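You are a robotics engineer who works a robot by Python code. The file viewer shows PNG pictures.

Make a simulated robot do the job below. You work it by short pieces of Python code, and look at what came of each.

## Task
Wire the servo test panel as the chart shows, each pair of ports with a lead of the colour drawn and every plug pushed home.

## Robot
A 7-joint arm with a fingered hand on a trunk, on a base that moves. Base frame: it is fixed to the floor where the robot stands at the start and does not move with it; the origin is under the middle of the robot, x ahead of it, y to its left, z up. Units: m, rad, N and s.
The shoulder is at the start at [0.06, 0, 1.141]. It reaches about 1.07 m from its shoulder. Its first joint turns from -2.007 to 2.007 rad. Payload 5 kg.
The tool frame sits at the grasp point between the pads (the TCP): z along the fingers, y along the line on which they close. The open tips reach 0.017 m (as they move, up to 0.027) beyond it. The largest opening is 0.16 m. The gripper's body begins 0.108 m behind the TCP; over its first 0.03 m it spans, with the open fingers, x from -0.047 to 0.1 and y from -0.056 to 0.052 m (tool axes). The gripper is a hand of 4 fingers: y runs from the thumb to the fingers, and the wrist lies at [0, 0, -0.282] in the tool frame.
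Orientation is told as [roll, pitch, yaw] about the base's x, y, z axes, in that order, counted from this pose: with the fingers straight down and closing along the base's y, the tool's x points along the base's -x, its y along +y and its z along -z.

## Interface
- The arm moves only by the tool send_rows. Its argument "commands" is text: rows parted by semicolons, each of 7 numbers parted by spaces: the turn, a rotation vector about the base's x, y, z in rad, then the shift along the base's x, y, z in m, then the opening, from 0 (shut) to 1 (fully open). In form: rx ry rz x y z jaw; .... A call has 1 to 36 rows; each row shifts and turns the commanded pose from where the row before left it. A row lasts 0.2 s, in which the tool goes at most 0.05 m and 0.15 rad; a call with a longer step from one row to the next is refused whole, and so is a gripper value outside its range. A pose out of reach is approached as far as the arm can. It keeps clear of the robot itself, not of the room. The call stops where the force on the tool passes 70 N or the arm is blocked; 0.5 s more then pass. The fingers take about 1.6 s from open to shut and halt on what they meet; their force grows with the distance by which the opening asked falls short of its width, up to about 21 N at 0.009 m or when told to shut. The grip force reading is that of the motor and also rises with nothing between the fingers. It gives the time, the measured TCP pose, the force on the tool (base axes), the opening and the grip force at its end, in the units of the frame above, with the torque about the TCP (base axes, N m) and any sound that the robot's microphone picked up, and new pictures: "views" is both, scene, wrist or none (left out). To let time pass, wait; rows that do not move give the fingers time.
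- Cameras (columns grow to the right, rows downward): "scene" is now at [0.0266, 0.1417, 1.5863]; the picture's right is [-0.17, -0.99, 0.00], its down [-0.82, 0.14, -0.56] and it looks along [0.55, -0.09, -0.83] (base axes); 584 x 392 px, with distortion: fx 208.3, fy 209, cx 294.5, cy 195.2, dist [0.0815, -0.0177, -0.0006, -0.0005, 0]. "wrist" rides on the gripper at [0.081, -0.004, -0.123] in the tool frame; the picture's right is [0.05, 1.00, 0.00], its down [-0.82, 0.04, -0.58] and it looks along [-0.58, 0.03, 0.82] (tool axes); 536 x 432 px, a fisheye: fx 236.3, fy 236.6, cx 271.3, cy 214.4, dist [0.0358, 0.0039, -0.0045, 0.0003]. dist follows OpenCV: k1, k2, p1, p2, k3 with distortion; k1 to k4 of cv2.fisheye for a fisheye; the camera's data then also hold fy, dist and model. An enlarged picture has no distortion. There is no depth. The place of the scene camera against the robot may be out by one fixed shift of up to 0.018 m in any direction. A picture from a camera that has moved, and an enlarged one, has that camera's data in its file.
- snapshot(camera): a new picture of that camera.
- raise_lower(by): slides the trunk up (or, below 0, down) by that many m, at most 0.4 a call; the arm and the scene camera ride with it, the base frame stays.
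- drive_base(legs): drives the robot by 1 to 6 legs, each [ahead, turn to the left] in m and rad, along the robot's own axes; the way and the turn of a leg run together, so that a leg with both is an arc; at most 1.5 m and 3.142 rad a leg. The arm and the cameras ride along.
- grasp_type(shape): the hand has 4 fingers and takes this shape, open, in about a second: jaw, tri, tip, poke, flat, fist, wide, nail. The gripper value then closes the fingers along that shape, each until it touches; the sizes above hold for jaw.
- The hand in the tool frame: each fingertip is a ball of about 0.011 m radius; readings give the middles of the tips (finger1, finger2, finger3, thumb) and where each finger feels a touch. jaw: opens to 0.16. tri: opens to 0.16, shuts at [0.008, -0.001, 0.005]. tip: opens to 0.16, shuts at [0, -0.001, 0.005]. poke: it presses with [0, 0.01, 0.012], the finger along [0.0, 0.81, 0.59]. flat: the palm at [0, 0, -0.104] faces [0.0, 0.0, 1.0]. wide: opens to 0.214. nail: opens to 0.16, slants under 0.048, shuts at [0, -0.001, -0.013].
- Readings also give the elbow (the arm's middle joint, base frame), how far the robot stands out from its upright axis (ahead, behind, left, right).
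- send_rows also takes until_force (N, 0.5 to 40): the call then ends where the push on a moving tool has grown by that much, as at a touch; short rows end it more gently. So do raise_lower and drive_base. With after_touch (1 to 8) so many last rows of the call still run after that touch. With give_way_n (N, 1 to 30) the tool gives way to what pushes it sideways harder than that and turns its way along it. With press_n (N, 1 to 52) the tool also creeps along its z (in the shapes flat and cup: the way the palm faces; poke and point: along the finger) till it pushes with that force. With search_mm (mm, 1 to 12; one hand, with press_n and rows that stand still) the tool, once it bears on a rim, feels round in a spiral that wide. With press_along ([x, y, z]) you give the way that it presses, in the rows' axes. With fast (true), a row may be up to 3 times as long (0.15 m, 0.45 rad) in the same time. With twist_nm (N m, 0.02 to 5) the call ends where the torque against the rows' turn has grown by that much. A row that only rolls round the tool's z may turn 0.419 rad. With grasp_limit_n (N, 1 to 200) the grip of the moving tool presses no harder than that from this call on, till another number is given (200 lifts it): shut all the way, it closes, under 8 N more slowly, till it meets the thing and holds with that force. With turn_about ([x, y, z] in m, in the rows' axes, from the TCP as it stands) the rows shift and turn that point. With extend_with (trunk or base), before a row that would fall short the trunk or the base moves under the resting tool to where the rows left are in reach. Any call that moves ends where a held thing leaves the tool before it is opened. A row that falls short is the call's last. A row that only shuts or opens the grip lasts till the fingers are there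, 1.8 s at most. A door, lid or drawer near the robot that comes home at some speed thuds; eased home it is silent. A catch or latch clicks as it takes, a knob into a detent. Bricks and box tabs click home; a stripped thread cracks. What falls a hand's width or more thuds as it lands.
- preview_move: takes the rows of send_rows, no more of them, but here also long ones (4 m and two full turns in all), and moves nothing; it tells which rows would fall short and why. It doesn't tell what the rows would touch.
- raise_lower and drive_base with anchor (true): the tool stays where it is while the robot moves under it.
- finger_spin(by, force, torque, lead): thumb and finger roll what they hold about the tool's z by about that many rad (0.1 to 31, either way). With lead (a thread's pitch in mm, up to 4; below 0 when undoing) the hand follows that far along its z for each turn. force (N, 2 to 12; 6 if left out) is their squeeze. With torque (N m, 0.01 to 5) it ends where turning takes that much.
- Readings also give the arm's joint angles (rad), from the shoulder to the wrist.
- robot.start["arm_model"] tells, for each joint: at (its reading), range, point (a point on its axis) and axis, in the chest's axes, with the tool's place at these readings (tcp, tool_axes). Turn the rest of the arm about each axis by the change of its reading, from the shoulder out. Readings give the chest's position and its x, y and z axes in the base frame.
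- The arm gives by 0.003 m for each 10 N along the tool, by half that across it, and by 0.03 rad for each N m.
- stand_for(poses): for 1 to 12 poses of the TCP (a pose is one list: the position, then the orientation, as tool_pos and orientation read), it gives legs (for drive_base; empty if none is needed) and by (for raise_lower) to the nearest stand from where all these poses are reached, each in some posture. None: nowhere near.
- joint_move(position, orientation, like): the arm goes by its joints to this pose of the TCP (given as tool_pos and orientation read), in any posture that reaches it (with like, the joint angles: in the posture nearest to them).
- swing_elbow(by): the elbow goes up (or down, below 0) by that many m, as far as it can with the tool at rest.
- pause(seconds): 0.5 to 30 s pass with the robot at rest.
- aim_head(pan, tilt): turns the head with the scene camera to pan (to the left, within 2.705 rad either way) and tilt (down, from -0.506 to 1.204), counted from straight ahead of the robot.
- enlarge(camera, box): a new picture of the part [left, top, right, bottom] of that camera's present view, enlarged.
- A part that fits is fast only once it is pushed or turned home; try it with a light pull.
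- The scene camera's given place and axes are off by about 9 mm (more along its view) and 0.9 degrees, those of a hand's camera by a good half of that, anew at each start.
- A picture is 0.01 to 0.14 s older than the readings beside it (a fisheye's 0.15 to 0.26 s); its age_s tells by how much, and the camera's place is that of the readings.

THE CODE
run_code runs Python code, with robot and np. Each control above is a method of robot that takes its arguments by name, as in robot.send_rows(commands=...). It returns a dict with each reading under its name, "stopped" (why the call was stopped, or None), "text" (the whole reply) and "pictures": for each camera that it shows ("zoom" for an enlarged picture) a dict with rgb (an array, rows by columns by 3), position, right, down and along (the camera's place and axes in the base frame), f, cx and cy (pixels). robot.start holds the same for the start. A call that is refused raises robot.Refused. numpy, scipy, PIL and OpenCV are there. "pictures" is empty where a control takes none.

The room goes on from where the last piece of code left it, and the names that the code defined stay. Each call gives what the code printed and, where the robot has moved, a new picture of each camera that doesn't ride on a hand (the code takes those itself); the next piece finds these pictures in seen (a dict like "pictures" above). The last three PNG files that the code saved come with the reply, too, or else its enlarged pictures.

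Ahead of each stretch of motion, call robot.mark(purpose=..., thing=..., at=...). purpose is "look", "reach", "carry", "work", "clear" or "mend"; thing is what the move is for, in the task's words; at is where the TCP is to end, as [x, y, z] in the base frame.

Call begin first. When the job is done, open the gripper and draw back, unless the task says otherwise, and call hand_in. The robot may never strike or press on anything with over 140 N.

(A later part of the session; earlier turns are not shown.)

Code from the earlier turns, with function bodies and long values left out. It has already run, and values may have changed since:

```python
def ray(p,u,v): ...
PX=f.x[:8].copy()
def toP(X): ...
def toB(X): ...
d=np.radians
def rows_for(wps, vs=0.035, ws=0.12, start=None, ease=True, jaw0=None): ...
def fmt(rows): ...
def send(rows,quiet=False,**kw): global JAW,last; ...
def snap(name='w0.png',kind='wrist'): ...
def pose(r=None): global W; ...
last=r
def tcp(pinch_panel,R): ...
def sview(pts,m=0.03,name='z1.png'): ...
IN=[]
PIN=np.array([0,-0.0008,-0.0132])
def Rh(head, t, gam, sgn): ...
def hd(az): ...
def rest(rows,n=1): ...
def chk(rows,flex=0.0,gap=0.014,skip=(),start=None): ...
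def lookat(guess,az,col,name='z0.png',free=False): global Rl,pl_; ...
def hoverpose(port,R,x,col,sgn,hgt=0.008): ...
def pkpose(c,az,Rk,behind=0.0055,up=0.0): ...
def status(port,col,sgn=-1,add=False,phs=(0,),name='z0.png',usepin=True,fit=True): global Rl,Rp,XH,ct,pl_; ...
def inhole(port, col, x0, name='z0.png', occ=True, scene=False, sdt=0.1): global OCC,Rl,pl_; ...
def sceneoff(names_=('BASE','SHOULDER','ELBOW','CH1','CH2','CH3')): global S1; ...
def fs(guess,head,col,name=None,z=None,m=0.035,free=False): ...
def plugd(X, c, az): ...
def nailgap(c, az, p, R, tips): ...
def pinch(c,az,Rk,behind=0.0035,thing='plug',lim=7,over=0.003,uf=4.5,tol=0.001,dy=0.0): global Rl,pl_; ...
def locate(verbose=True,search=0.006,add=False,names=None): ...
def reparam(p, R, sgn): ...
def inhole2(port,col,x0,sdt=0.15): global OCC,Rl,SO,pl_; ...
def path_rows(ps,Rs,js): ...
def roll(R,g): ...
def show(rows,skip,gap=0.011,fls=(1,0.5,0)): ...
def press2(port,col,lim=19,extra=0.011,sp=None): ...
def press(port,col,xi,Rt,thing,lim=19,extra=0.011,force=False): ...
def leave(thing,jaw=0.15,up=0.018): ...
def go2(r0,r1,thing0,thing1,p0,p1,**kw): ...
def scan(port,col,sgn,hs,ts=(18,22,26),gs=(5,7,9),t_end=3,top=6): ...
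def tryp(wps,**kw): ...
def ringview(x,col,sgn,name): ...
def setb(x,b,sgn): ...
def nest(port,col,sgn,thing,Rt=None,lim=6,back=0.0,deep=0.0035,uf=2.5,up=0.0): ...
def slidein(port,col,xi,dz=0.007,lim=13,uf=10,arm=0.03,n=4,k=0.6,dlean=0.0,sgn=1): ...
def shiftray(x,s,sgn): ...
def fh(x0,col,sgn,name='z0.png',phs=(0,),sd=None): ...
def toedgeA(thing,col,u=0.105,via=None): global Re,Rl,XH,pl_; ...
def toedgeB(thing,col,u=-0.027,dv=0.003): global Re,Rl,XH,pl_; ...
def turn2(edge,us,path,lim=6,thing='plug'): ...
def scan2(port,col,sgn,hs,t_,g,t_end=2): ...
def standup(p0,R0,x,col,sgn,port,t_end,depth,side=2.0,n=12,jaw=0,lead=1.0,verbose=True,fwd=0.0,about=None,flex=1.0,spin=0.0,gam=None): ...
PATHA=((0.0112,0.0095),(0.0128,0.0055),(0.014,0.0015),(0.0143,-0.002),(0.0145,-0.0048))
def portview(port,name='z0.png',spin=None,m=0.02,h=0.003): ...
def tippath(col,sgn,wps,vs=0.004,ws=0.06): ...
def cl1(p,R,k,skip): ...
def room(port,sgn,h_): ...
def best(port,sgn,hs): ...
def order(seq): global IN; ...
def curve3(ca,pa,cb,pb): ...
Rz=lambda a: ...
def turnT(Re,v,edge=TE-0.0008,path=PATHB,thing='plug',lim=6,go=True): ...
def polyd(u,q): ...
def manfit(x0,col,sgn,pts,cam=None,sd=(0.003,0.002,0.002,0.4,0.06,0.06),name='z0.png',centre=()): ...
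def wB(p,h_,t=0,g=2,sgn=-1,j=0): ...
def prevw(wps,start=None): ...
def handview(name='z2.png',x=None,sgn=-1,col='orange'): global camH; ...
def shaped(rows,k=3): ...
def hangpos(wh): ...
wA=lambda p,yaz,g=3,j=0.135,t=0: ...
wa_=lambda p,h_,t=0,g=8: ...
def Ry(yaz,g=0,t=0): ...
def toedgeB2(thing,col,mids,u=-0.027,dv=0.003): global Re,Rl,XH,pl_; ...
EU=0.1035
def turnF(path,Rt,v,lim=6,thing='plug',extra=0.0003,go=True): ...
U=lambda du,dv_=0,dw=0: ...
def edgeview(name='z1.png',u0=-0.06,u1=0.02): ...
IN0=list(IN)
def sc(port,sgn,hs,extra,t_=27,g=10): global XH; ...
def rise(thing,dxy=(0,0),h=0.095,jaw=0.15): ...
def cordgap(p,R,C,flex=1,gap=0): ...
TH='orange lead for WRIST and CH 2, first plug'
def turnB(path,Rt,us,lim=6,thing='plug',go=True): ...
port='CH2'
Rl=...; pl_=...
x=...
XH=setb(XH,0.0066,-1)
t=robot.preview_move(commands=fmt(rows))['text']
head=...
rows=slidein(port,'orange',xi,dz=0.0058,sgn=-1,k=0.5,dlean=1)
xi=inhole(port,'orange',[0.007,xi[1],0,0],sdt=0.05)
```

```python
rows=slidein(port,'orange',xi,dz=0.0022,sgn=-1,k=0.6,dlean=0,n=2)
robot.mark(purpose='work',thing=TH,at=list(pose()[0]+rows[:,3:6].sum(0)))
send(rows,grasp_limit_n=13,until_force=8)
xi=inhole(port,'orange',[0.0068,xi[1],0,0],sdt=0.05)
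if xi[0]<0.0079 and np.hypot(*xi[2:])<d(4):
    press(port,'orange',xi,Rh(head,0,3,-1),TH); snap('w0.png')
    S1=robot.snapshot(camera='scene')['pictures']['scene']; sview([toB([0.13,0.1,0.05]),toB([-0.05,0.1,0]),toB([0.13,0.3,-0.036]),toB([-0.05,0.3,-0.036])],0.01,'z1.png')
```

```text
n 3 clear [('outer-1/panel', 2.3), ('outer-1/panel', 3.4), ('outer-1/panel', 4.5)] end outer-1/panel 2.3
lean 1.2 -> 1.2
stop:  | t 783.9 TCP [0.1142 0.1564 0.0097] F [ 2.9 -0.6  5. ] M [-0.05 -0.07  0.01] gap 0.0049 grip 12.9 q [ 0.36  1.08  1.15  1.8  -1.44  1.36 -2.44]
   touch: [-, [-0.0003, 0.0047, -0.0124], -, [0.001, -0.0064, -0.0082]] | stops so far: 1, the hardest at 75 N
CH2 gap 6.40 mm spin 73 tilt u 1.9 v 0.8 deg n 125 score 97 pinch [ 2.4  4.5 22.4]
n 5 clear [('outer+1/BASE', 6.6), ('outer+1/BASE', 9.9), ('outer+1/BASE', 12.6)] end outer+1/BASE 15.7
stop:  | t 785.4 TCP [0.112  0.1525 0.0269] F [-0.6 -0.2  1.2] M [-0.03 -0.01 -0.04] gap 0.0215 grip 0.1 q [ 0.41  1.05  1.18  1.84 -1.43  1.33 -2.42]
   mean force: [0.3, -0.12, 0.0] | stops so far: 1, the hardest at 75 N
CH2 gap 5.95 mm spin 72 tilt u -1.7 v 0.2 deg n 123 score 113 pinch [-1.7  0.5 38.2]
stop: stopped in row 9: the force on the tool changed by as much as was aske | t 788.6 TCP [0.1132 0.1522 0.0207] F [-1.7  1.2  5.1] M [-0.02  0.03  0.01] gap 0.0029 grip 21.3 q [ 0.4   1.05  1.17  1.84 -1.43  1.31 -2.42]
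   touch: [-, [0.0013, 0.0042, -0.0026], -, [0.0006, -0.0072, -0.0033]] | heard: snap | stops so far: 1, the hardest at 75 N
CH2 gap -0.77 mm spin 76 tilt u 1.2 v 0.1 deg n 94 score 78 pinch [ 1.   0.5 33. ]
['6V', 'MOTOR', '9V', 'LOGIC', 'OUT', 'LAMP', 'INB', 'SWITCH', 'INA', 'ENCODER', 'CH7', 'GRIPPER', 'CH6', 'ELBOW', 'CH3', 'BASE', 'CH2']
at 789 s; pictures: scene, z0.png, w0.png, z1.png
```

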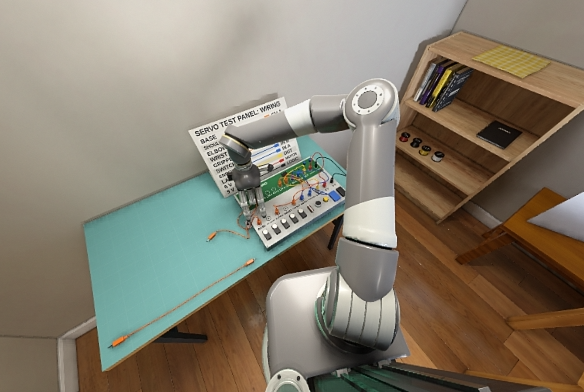

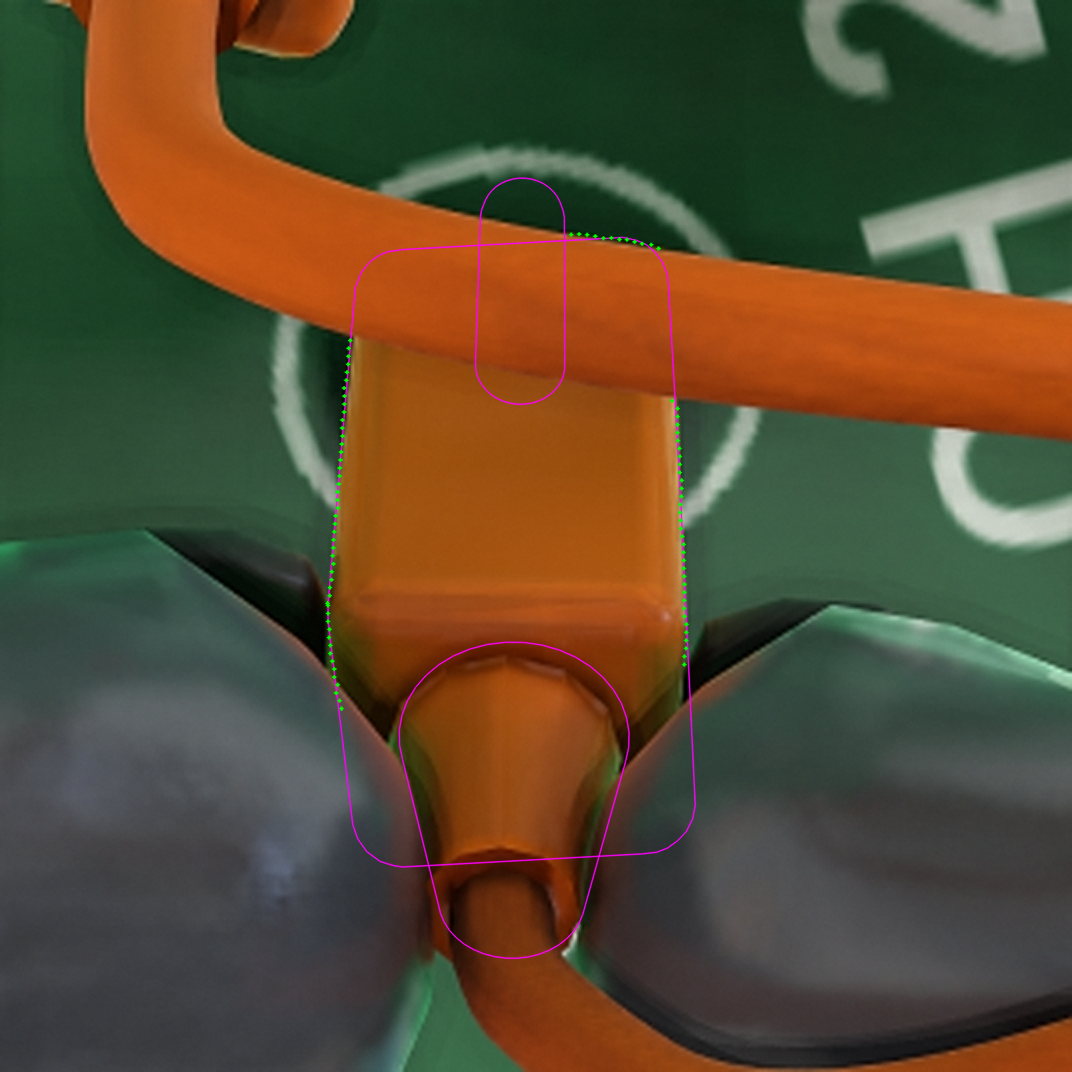

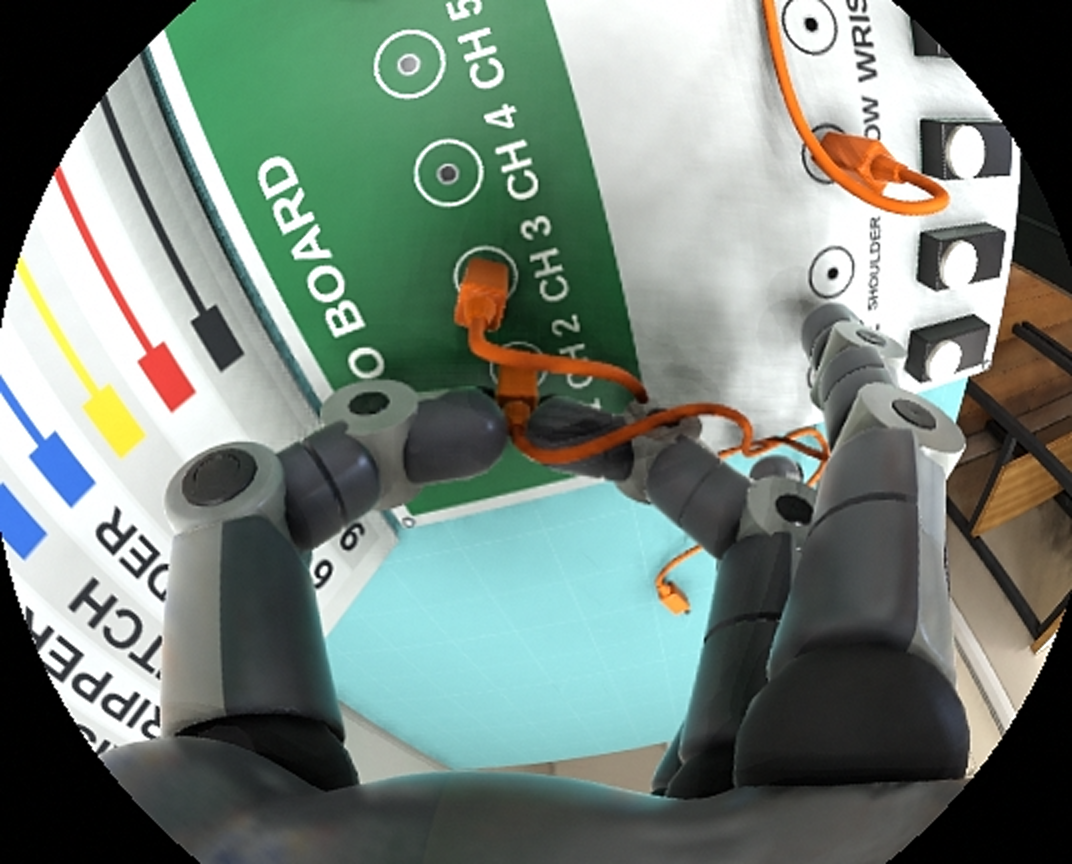

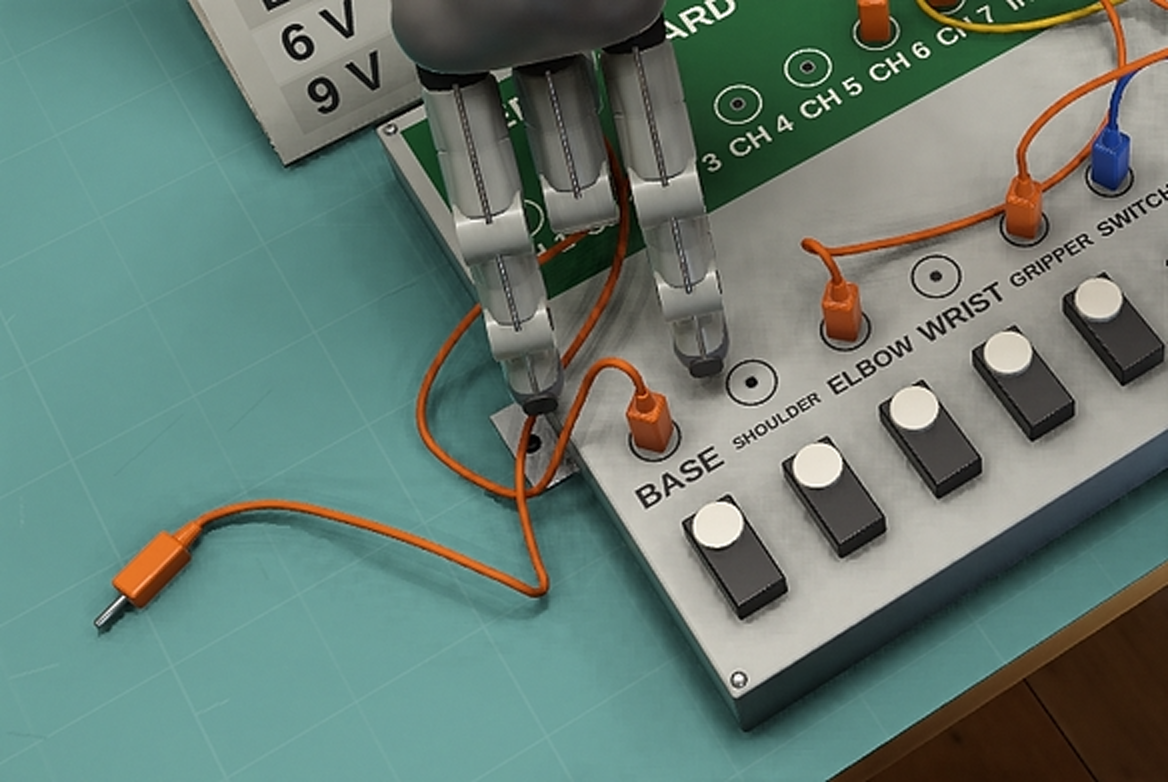

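```python
rise(TH,hd(50)[:2]*0.012,0.1)
SO=sceneoff(('SHOULDER','CH4','CH5','CH1','WRIST')); cam=sview([toB([0.16,0.05,0.1]),toB([-0.1,0.05,0]),toB([0.16,0.42,-0.036]),toB([-0.1,0.42,-0.036])],0.01,'z1.png')
```

```text
stop:  | t 790.7 TCP [0.1213 0.1601 0.1229] F [ 0.8  0.1 -0.6] M [-0.04  0.02  0.01] gap 0.0241 grip 0.0 q [ 0.43  0.91  1.28  1.77 -1.31  1.48 -2.56]
   stops so far: 1, the hardest at 75 N
[[0.0297, 0.1236, -0.0135], [-0.0009, 0.0223, -0.0106], [-0.03, 0.1251, -0.0148], [-0.0002, -0.0243, -0.0139]]
scene off [-0.8  0.2  0. ] 5
at 791 s; pictures: scene, w0.png, z1.png
```

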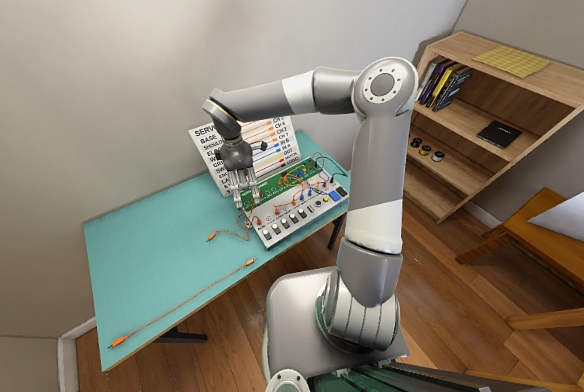

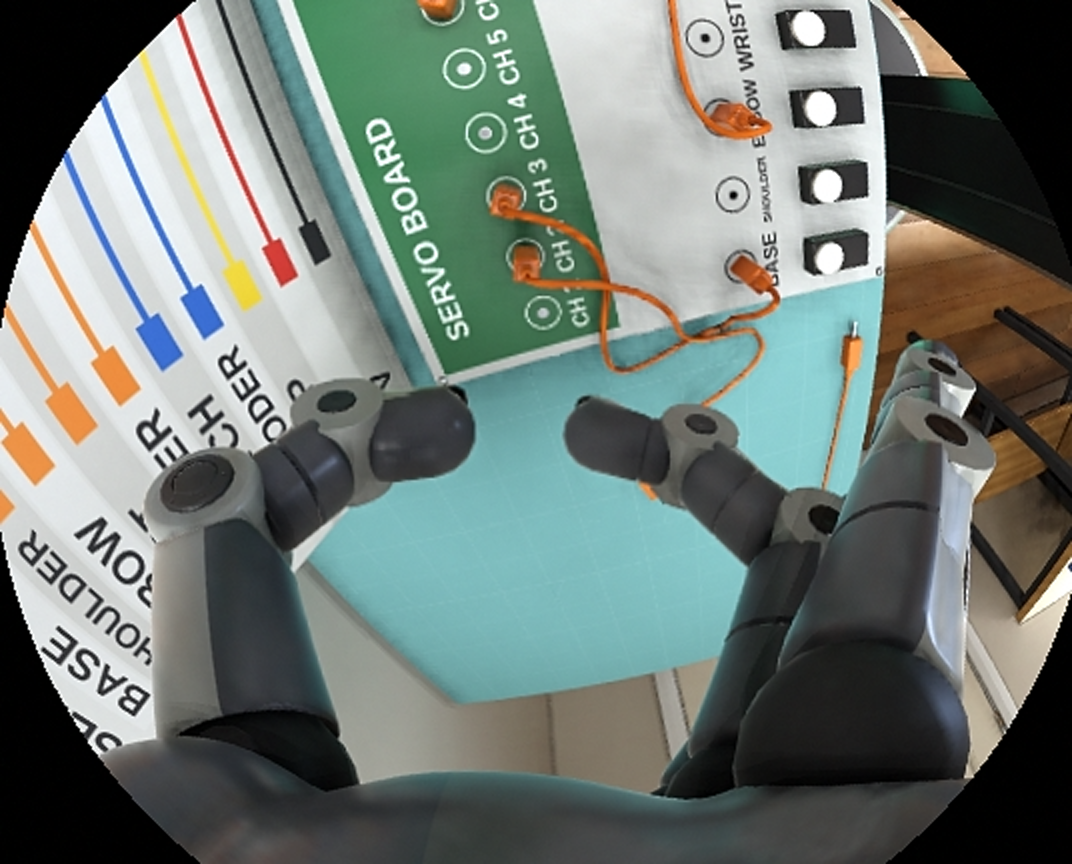

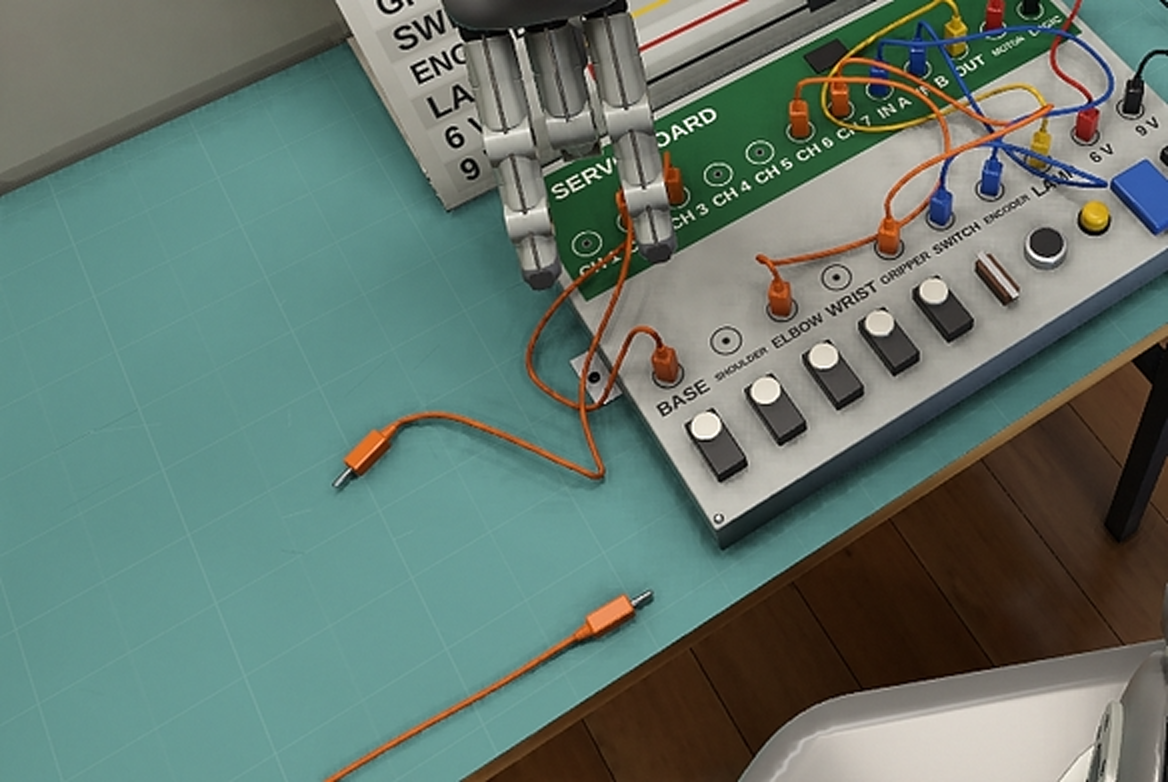

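```python
TH='orange lead for WRIST and CH 2, second plug'
o_,dv_=ray(cam,367/2,452/2); g=o_+dv_*((toB([0,0,-0.03])[2]-o_[2])/dv_[2]); print(toP(g))
c,az=fs(g,108,'orange',name='z1.png',m=0.028); hk=np.degrees(az-PX[3])
Rk=Rh(hk,0,3,1); pk=pkpose(c,az,Rk,0.004,0.016); kp=toP(pk+Rk@PIN)
r1=tryp([wA([0.1,0.23,0.135],128),wA([0.065,0.34,0.105],60),wA(kp+[0.002,-0.004,0.04],hk-86),(pk,Rk,0.135)],jaw0=0.15,ws=0.135); chk(r1,flex=0,gap=0.012)
robot.mark(purpose='mend',thing=TH,at=list(pk)); send(r1)
c,az,_,_=lookat(c,az,'orange'); snap('w0.png')
```

```text
[ 0.07298225  0.36010066 -0.03      ]
orange at [ 73.  359.9 -30. ] heading 110.3 pitch -0.0 roll 0.0 n 72 score 68
23 every row is in reach

n 23 clear [('nail/table', 14.3), ('nail/table', 27.7), ('nail/table', 52.6)] end nail/table 14.3
stop:  | t 795.5 TCP [ 0.0756  0.3548 -0.0238] F [ 0.2  0.6 -0.3] M [ 0.02 -0.03 -0.01] gap 0.0225 grip 0.0 q [-0.13  0.92  0.9   1.92 -1.29  0.93  0.59]
   mean force: [0.24, 0.23, -0.05] | stops so far: 1, the hardest at 75 N
rings 3 shift [ 0.9 -0.  -0.4] rot [ 0.4 -0.   5.5] rms 0.54
orange at [ 73.1 359.8 -30. ] heading 110.2 pitch -0.0 roll 0.0 n 178 score 167
at 795 s; pictures: scene, z1.png, z0.png, w0.png
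```

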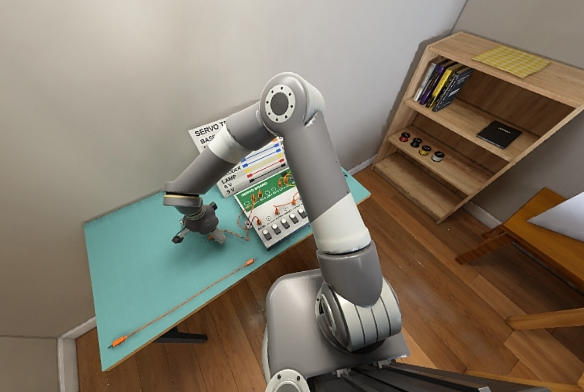

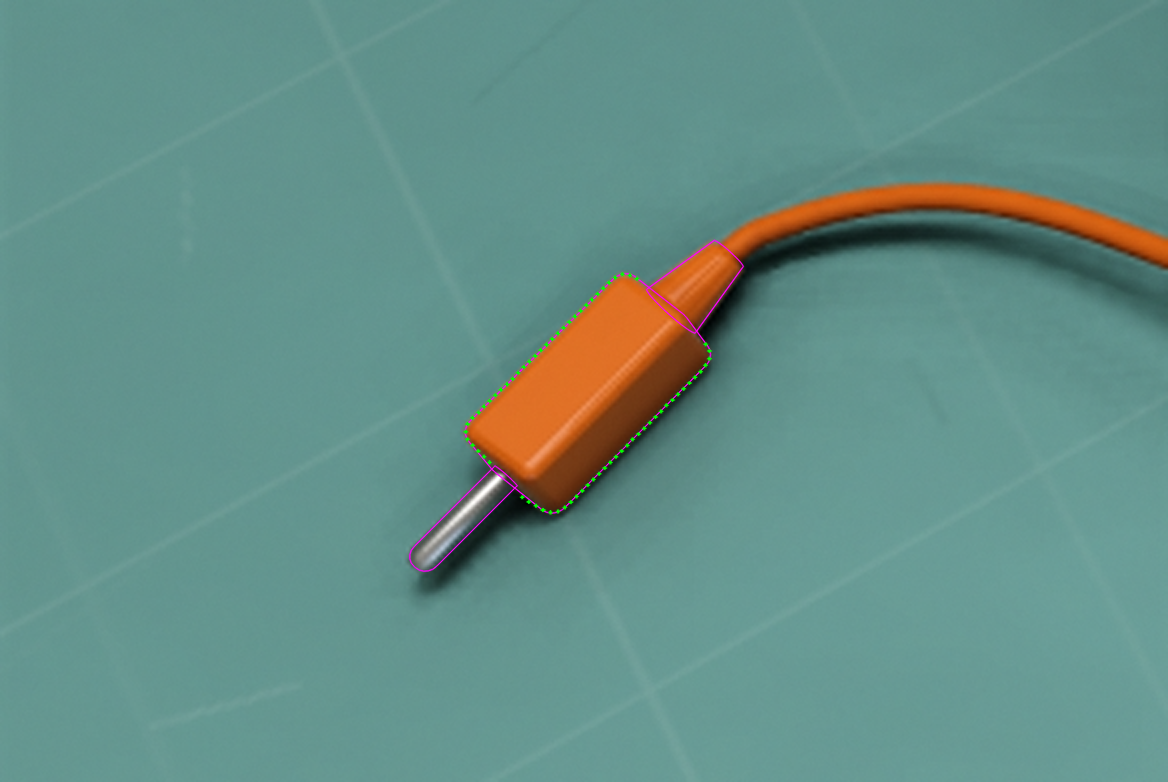

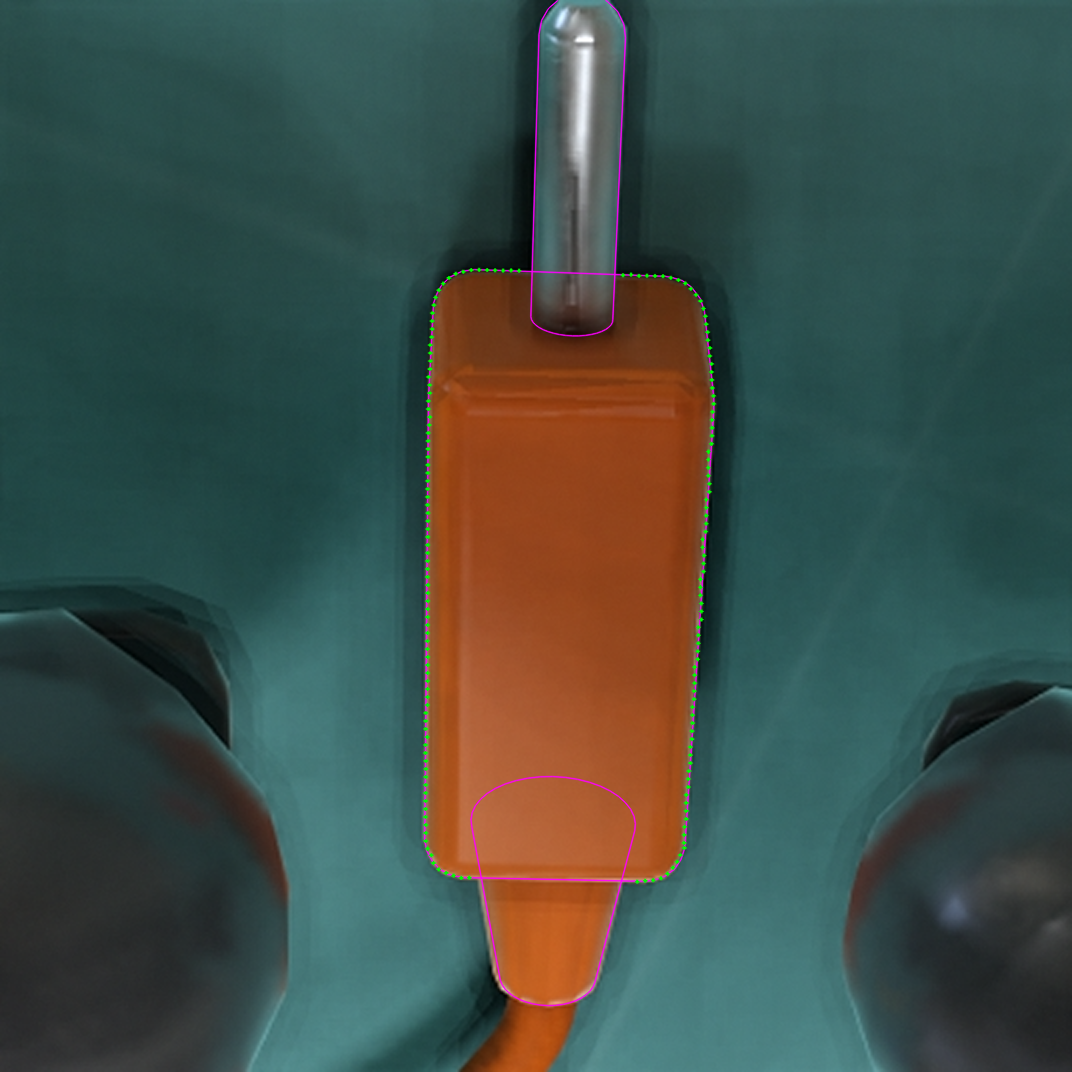

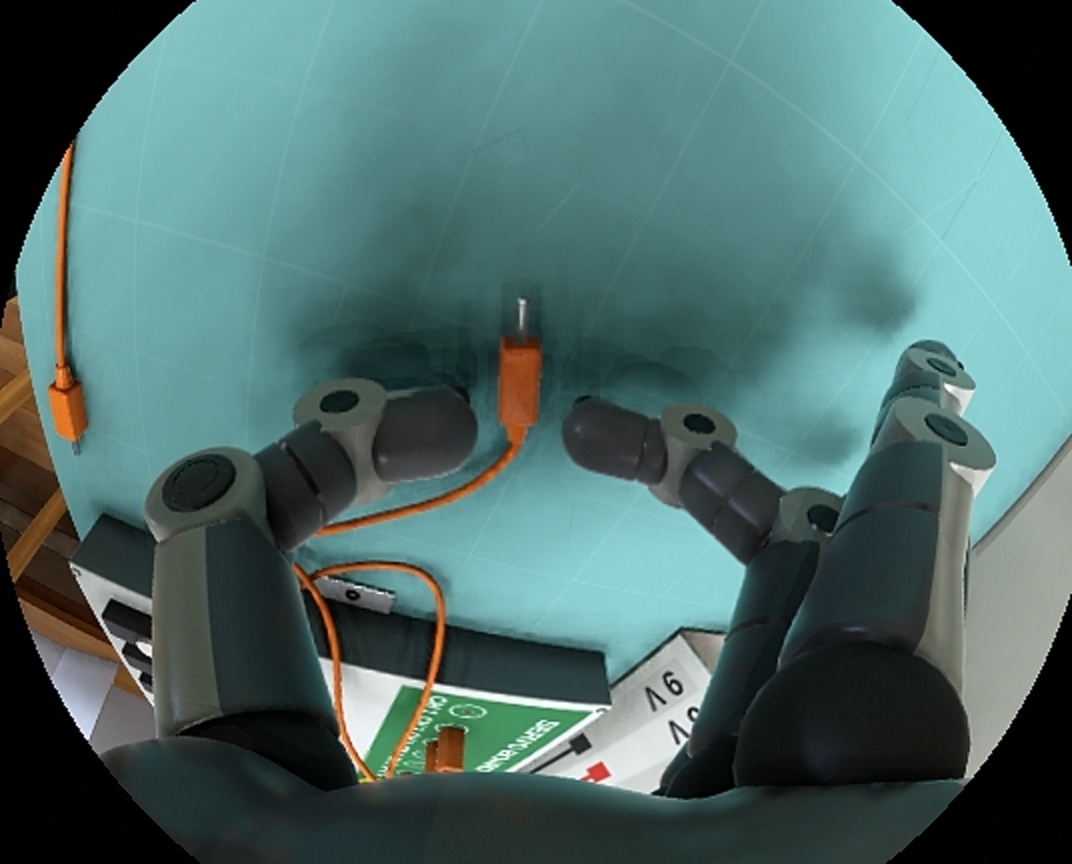

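```python
Rk=Rh(np.degrees(az-PX[3]),0,3,1)
ok=pinch(c,az,Rk,0.0045,TH)
if ok:
    XH=fh([0.004,0,0.005,0,0,0],'orange',1)
    pc,Rc=pose(); pp=toP(pc+Rc@PIN); Re=Rh(180,-3,8.5,1); pe=tcp([-EU-0.0105,0.141,0.0205],Re)
    wps=[wa_(pp+[-0.002,0.002,0.022],111,0,6),wa_([0.0,0.365,0.075],124,-1),wa_([-0.075,0.29,0.125],148,-3),wa_([-0.105,0.175,0.11],172,-4,8.5),wa_([-0.111,0.143,0.06],179,-3,8.5),wa_([-EU-0.0095,0.141,0.032],180,-3,8.5),(pe,Re,0)]
    rows=rest(rows_for(wps,vs=0.026,ws=0.1),2); t=robot.preview_move(commands=fmt(rows))['text']; print(len(rows),t[:200]); chk(rows,flex=1,gap=0)
    if t.startswith('every') and XH is not None and 0.002<XH[0]<0.0065 and last['finger_gap']>0.006:
        robot.mark(purpose='carry',thing=TH,at=list(pe))
        r=send(rows,grasp_limit_n=7); XH=fh(XH,'orange',1,name='z1.png'); pl_,Rl=locate(); print(toP(pl_+Rl@PIN)); snap('w0.png')
        S1=robot.snapshot(camera='scene')['pictures']['scene']; sview([toB([0.16,0.05,0.1]),toB([-0.13,0.05,0]),toB([0.16,0.32,-0.036]),toB([-0.13,0.32,-0.036])],0.01,'z2.png')
```

```text
stop: stopped in row 7: the force on the tool changed by as much as was aske | t 797.6 TCP [ 0.0756  0.3558 -0.0384] F [ 0.1 -0.3  1.6] M [0.   0.05 0.02] gap 0.0224 grip 0.0 q [-0.14  0.93  0.88  1.92 -1.3   0.91  0.61]
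   touch: [-, -, -, [-0.0004, -0.0238, -0.0021]] | stops so far: 1, the hardest at 75 N
above the aim by -1.2 mm
stop:  | t 799.5 TCP [ 0.0772  0.3564 -0.0379] F [0.9 0.4 4.2] M [ 0.11 -0.37 -0.03] gap 0.0077 grip 7.1 q [-0.15  0.93  0.87  1.92 -1.32  0.9   0.63]
   touch: [[0.0305, 0.1097, 0.0059], [0.0003, 0.0031, -0.0117], [-0.0295, 0.1096, 0.0061], [0.0, -0.0103, -0.0111]] | stops so far: 1, the hardest at 75 N
in hand: behind 4.7 side 0.5 off 4.5 mm; pivot -2.3 yaw -1.1 roll 3.5 deg
22 every row is in reach
fingertips at the last pose, as now bent (base frame): [[0.413, 0.031, 0.881], [0.468, -0.056, 0.875], [0.471, 0.045, 0.878], [0.476, -0.086, 0.874]]
n 22 clear [('outer+1/table', 1.0), ('nail/panel', 7.2), ('nail/panel', 15.1)] end nail/panel 7.2
stop:  | t 804.0 TCP [-0.1178  0.1422  0.0047] F [-0.   0.3 -0.3] M [ 0.01 -0.02  0.01] gap 0.0077 grip 7.2 q [ 0.91  0.91  1.32  2.53 -1.42  0.96 -0.9 ]
   mean force: [0.25, -0.06, -0.55] | touch: [-, [0.0001, 0.0033, -0.012], -, [0.0007, -0.0078, -0.0147]] | stops so far: 1, the hardest at 75 N
in hand: behind 4.2 side 0.6 off 5.1 mm; pivot 0.6 yaw -0.7 roll 3.1 deg
rings 11 shift [-0.2 -1.5 -0.3] rot [ 2.3 -0.7 -0.1] rms 0.33
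[-0.11867803  0.13916227  0.01673638]
at 804 s; pictures: scene, z1.png, w0.png, z2.png
```

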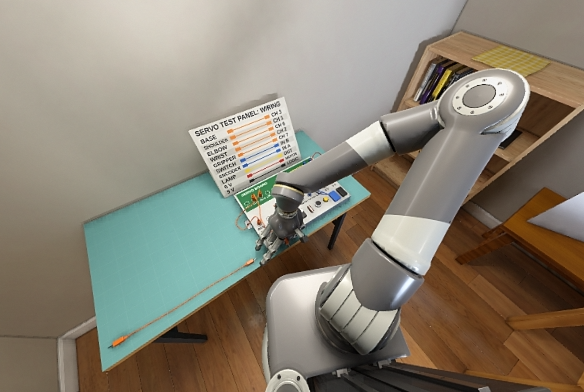

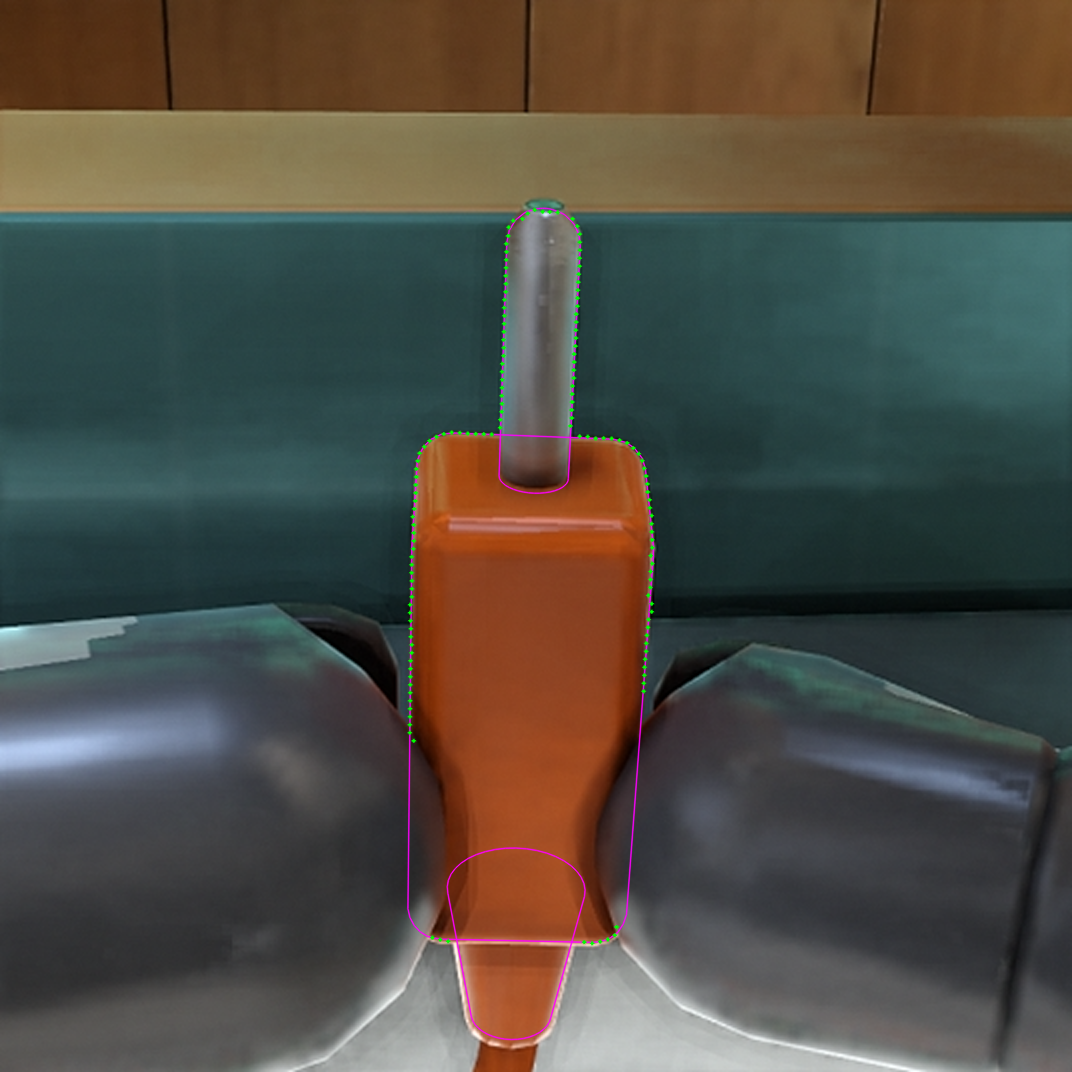

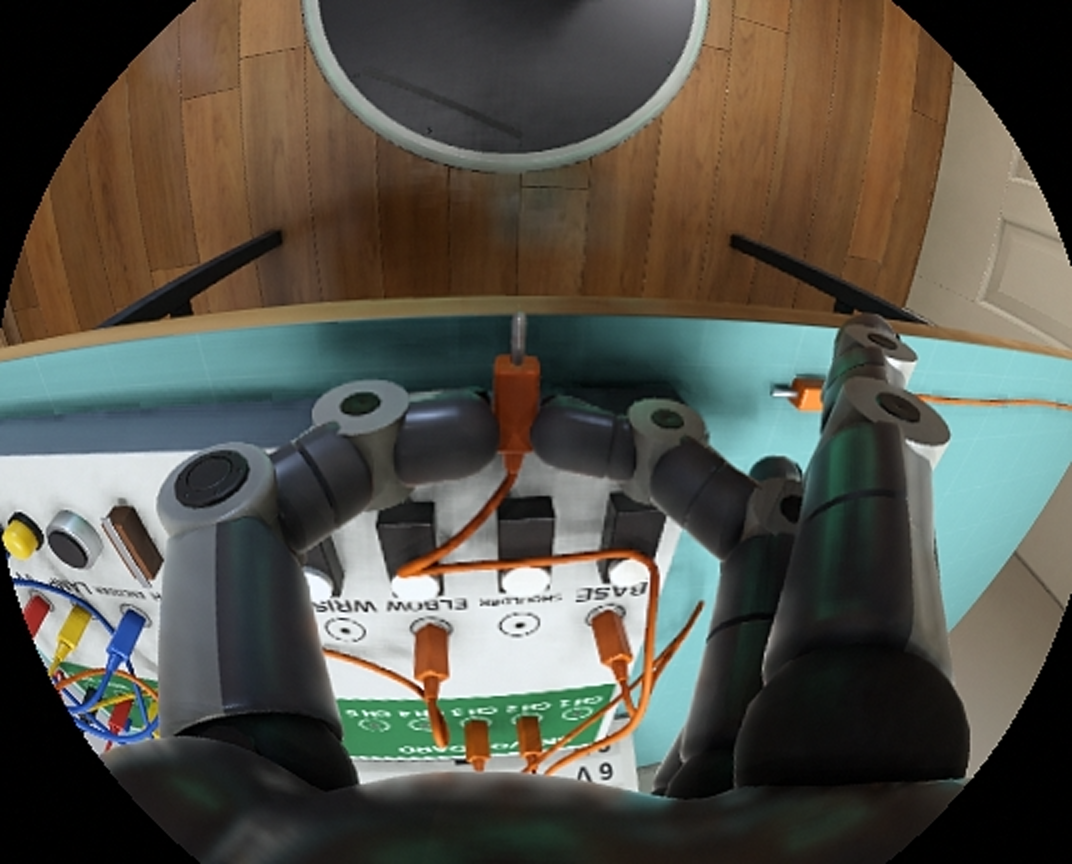

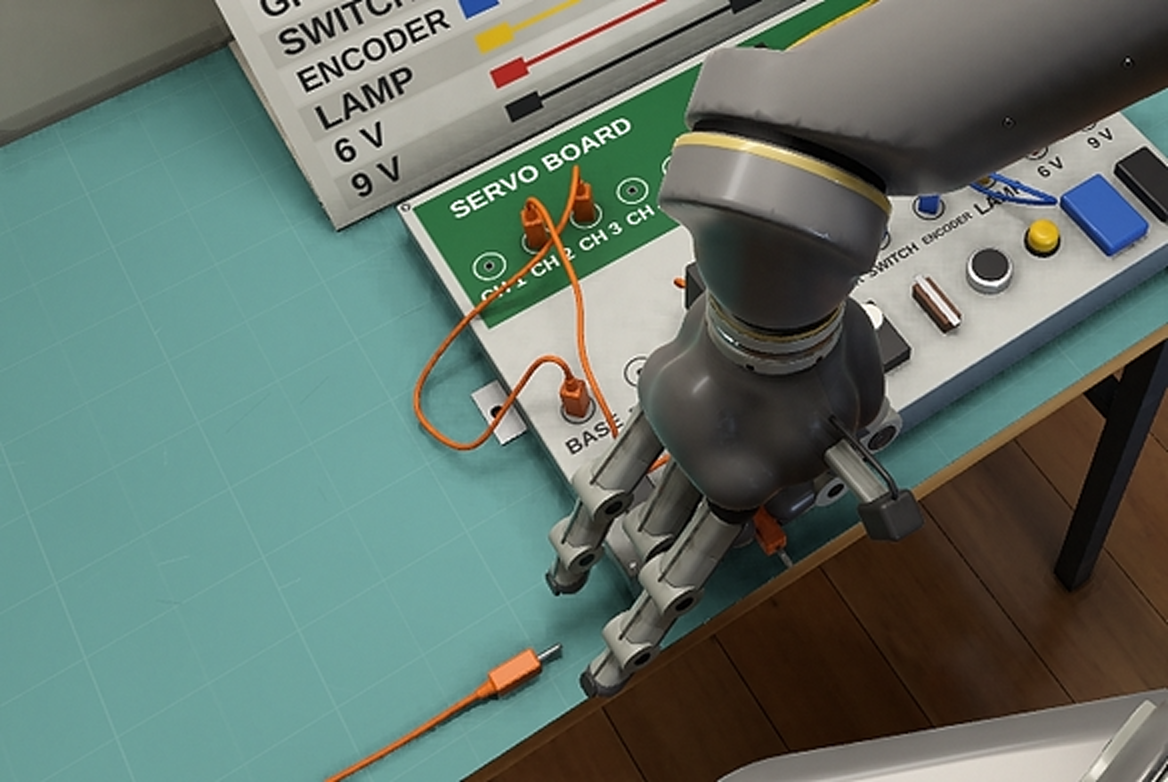

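```python
turnF(((0.0110,0.0135),)+PATHA[:-1]+((0.0145,-0.0048),),Rh(180,-3,8.5,1),0.1385,thing=TH)
XH=fh([0.0045,0,0.0052,d(46),0,d(2)],'orange',1,phs=(-8,0,8)); pl_,Rl=locate(); print(toP(pl_+Rl@PIN)); snap('w0.png')
sc('WRIST',1,(117,118,119,120,121,122),['CH2','BASE'])
IN[:]=IN0+['BASE','CH2']; print(IN)
```

```text
n 8 clear [('thumb/panel', -0.0), ('thumb/panel', 0.8), ('thumb/panel', 1.0)] end thumb/panel 1.2
every row is in reach
fingertips at the last pose, as now be
stop:  | t 805.8 TCP [-0.1177  0.1414 -0.0172] F [-1.2  0.   0.4] M [-0.02 -0.   -0.03] gap 0.0076 grip 5.7 q [ 0.88  0.94  1.24  2.54 -1.5   0.92 -0.86]
   mean force: [-1.09, -0.02, 0.76] | touch: [-, [-0.0001, 0.0034, -0.0103], -, [0.0003, -0.0078, -0.0109]] | stops so far: 1, the hardest at 75 N
in hand: behind 4.7 side 0.6 off 4.1 mm; pivot 51.9 yaw 3.2 roll 1.4 deg
rings 10 shift [-1.5 -1.5  0.4] rot [-1.   0.1 -1.6] rms 0.35
[-0.11818992  0.13797799 -0.00414098]
--- WRIST A ['CH2', 'BASE']
117 nest [('thumb/parts', 4.0)] in [('thumb/parts', 2.0)] open [('outer+1/CH2', -0.5)] [('thumb/parts', 0.8)] press [('thumb/parts', 13.0)] [('outer+1/CH2', 3.1)]
118 nest [('thumb/parts', 4.7)] in [('thumb/parts', 2.0)] open [('outer+1/CH2', 0.5)] [('thumb/parts', 1.1)] press [('thumb/parts', 13.0)] [('outer+1/CH2', 2.9)]
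119 nest [('thumb/parts', 5.2)] in [('thumb/parts', 2.0)] open [('thumb/parts', 1.3)] [('thumb/parts', 1.3)] press [('thumb/parts', 13.0)] [('outer+1/CH2', 2.9)]
120 nest [('thumb/parts', 5.7)] in [('thumb/parts', 2.0)] open [('thumb/parts', 1.5)] [('thumb/parts', 1.5)] press [('outer-1/CH3', 12.8)] [('outer+1/CH2', 3.3)]
121 nest [('thumb/parts', 6.2)] in [('thumb/parts', 2.0)] open [('outer-1/CH3', 1.1)] [('outer-1/CH3', 0.1)] press [('outer-1/CH3', 11.3)] [('outer+1/CH2', 4.8)]
122 nest [('thumb/parts', 6.7)] in [('thumb/parts', 2.0)] open [('outer-1/CH3', -1.0)] [('outer-1/CH3', -2.1)] press [('outer-1/CH3', 9.9)] [('outer-1/CH3', 3.4)]
['6V', 'MOTOR', '9V', 'LOGIC', 'OUT', 'LAMP', 'INB', 'SWITCH', 'INA', 'ENCODER', 'CH7', 'GRIPPER', 'CH6', 'ELBOW', 'CH3', 'BASE', 'CH2']
at 806 s; pictures: scene, z0.png, w0.png
```

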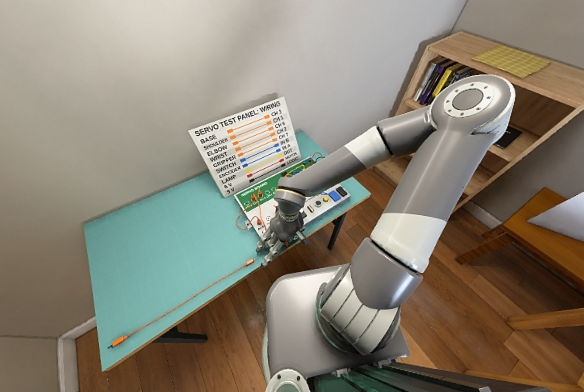

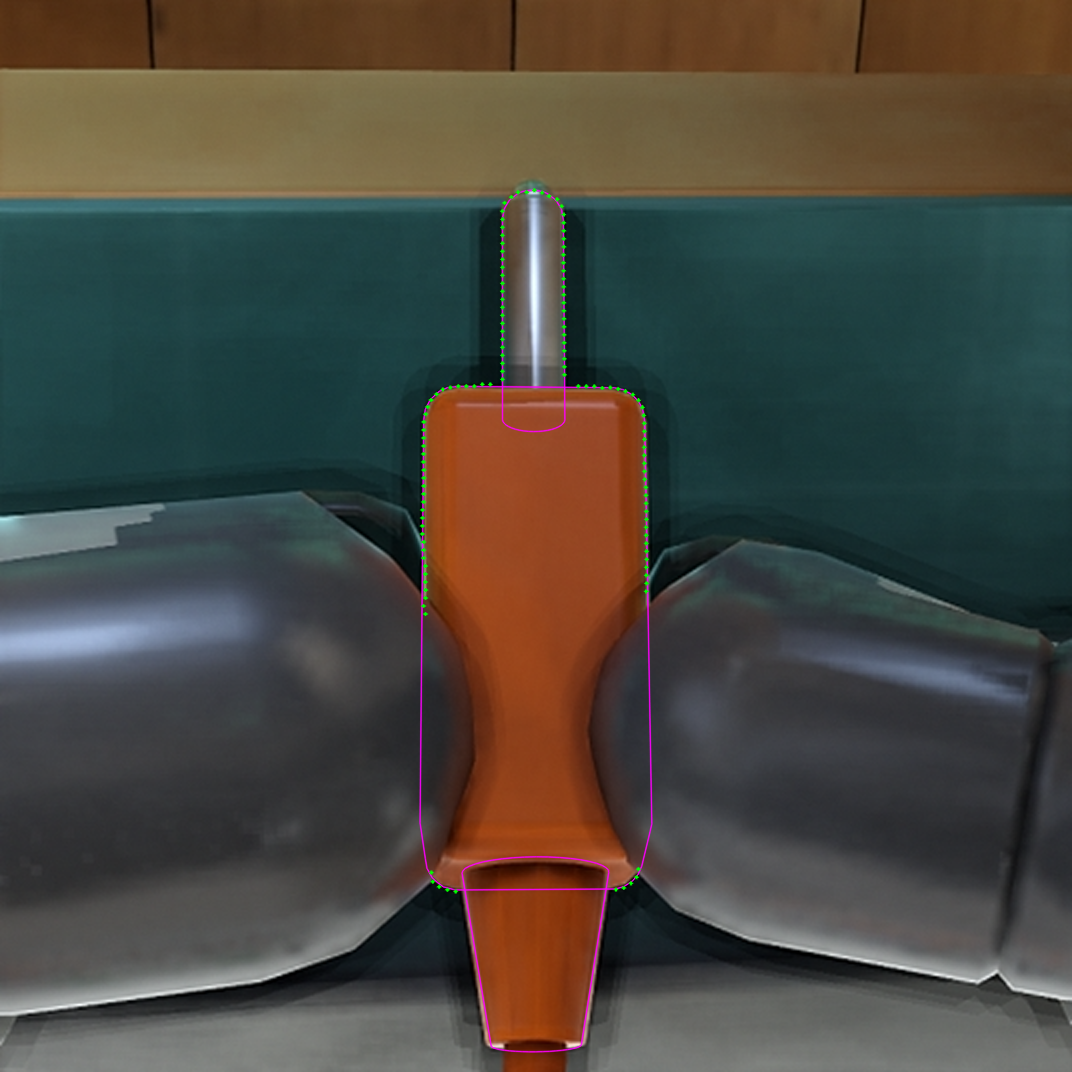

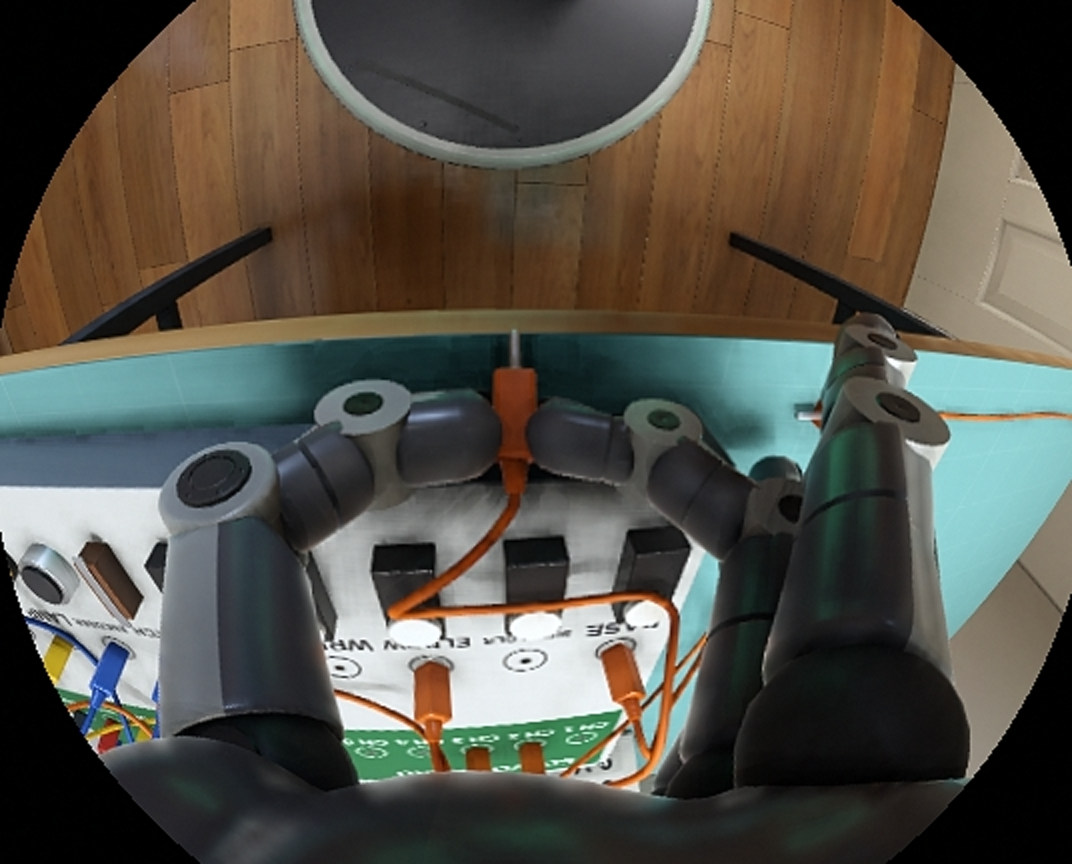

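```python
XH[3]=d(46); XH[0]=0.0045; XH[2]=0.0048
port='WRIST'; head=120
pc,Rc=pose(); pp=toP(pc+Rc@PIN)
Rp=Rh(head,27,10,1); ph=hoverpose(port,Rp,XH,'orange',1,0.017); php=toP(ph+Rp@PIN); print(php)
R1=Rh(180,-4,9,1); st=(tcp(pp+[-0.002,0,0.025],R1),R1)
ra=rows_for([(tcp(pp+[-0.002,0,0.003],R1),R1,0),(st[0],R1,0)],vs=0.01,ease=False)
wps=[wa_([-0.1,0.115,0.085],174,-4,10),wa_([-0.045,0.04,0.185],155,2,10),wa_([0.02,-0.015,0.225],134,12,10),wa_([0.02,0.02,0.14],122,24,10),wa_(php+[0.002,-0.004,0.03],head,27,10),(ph,Rp,0)]
rb=rows_for(wps,vs=0.029,ws=0.1,start=st); rows=rest(np.r_[ra,rb],2); t=robot.preview_move(commands=fmt(rows))['text']; print(len(rows),t[:200]); chk(rows,flex=1,gap=0)
if t.startswith('every'):
    robot.mark(purpose='carry',thing=TH,at=list(ph))
    send(rows,grasp_limit_n=5.5); x=fh(XH,'orange',1,name='z1.png',phs=(-8,0,8)); XH=XH if x is None else x; status(port,'orange',1,fit=False); snap('w0.png'); portview(port)
```

```text
[-0.00040486  0.05647443  0.0467224 ]
26 every row is in reach
fingertips at the last pose, as now bent (base frame): [[0.668, -0.026, 0.898], [0.615, -0.11, 0.906], [0.697, -0.075, 0.919], [0.594, -0.129, 0.903]]
n 26 clear [('thumb/panel', 1.8), ('thumb/panel', 3.2), ('nail/panel', 10.7)] end outer+1/CH3 15.3
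stop:  | t 811.1 TCP [0.0053 0.0526 0.0363] F [-0.3  0.3  0.3] M [0.   0.01 0.01] gap 0.0054 grip 5.5 q [ 0.6   0.57  1.07  2.52 -2.03  0.91  0.81]
   mean force: [0.01, -0.15, 0.25] | touch: [-, [0.0003, 0.0045, -0.0133], -, [0.0003, -0.0067, -0.0129]] | stops so far: 1, the hardest at 75 N
in hand: behind 5.0 side 0.4 off 6.1 mm; pivot 44.8 yaw 3.3 roll 3.1 deg
rings 10 shift [ 0.2 -1.2 -0.9] rot [-0.7 -0.8 -1.9] rms 0.31
tip centre - hole (mm) [ 0.28 -1.17 17.18] axis [-0.068  0.327 -0.943] off vertical 19.5 [('outer+1/CH3', 15.7), ('nail/GRIPPER', 15.8), ('thumb/GRIPPER', 18.5)]
at 811 s; pictures: scene, z1.png, w0.png, z0.png
```

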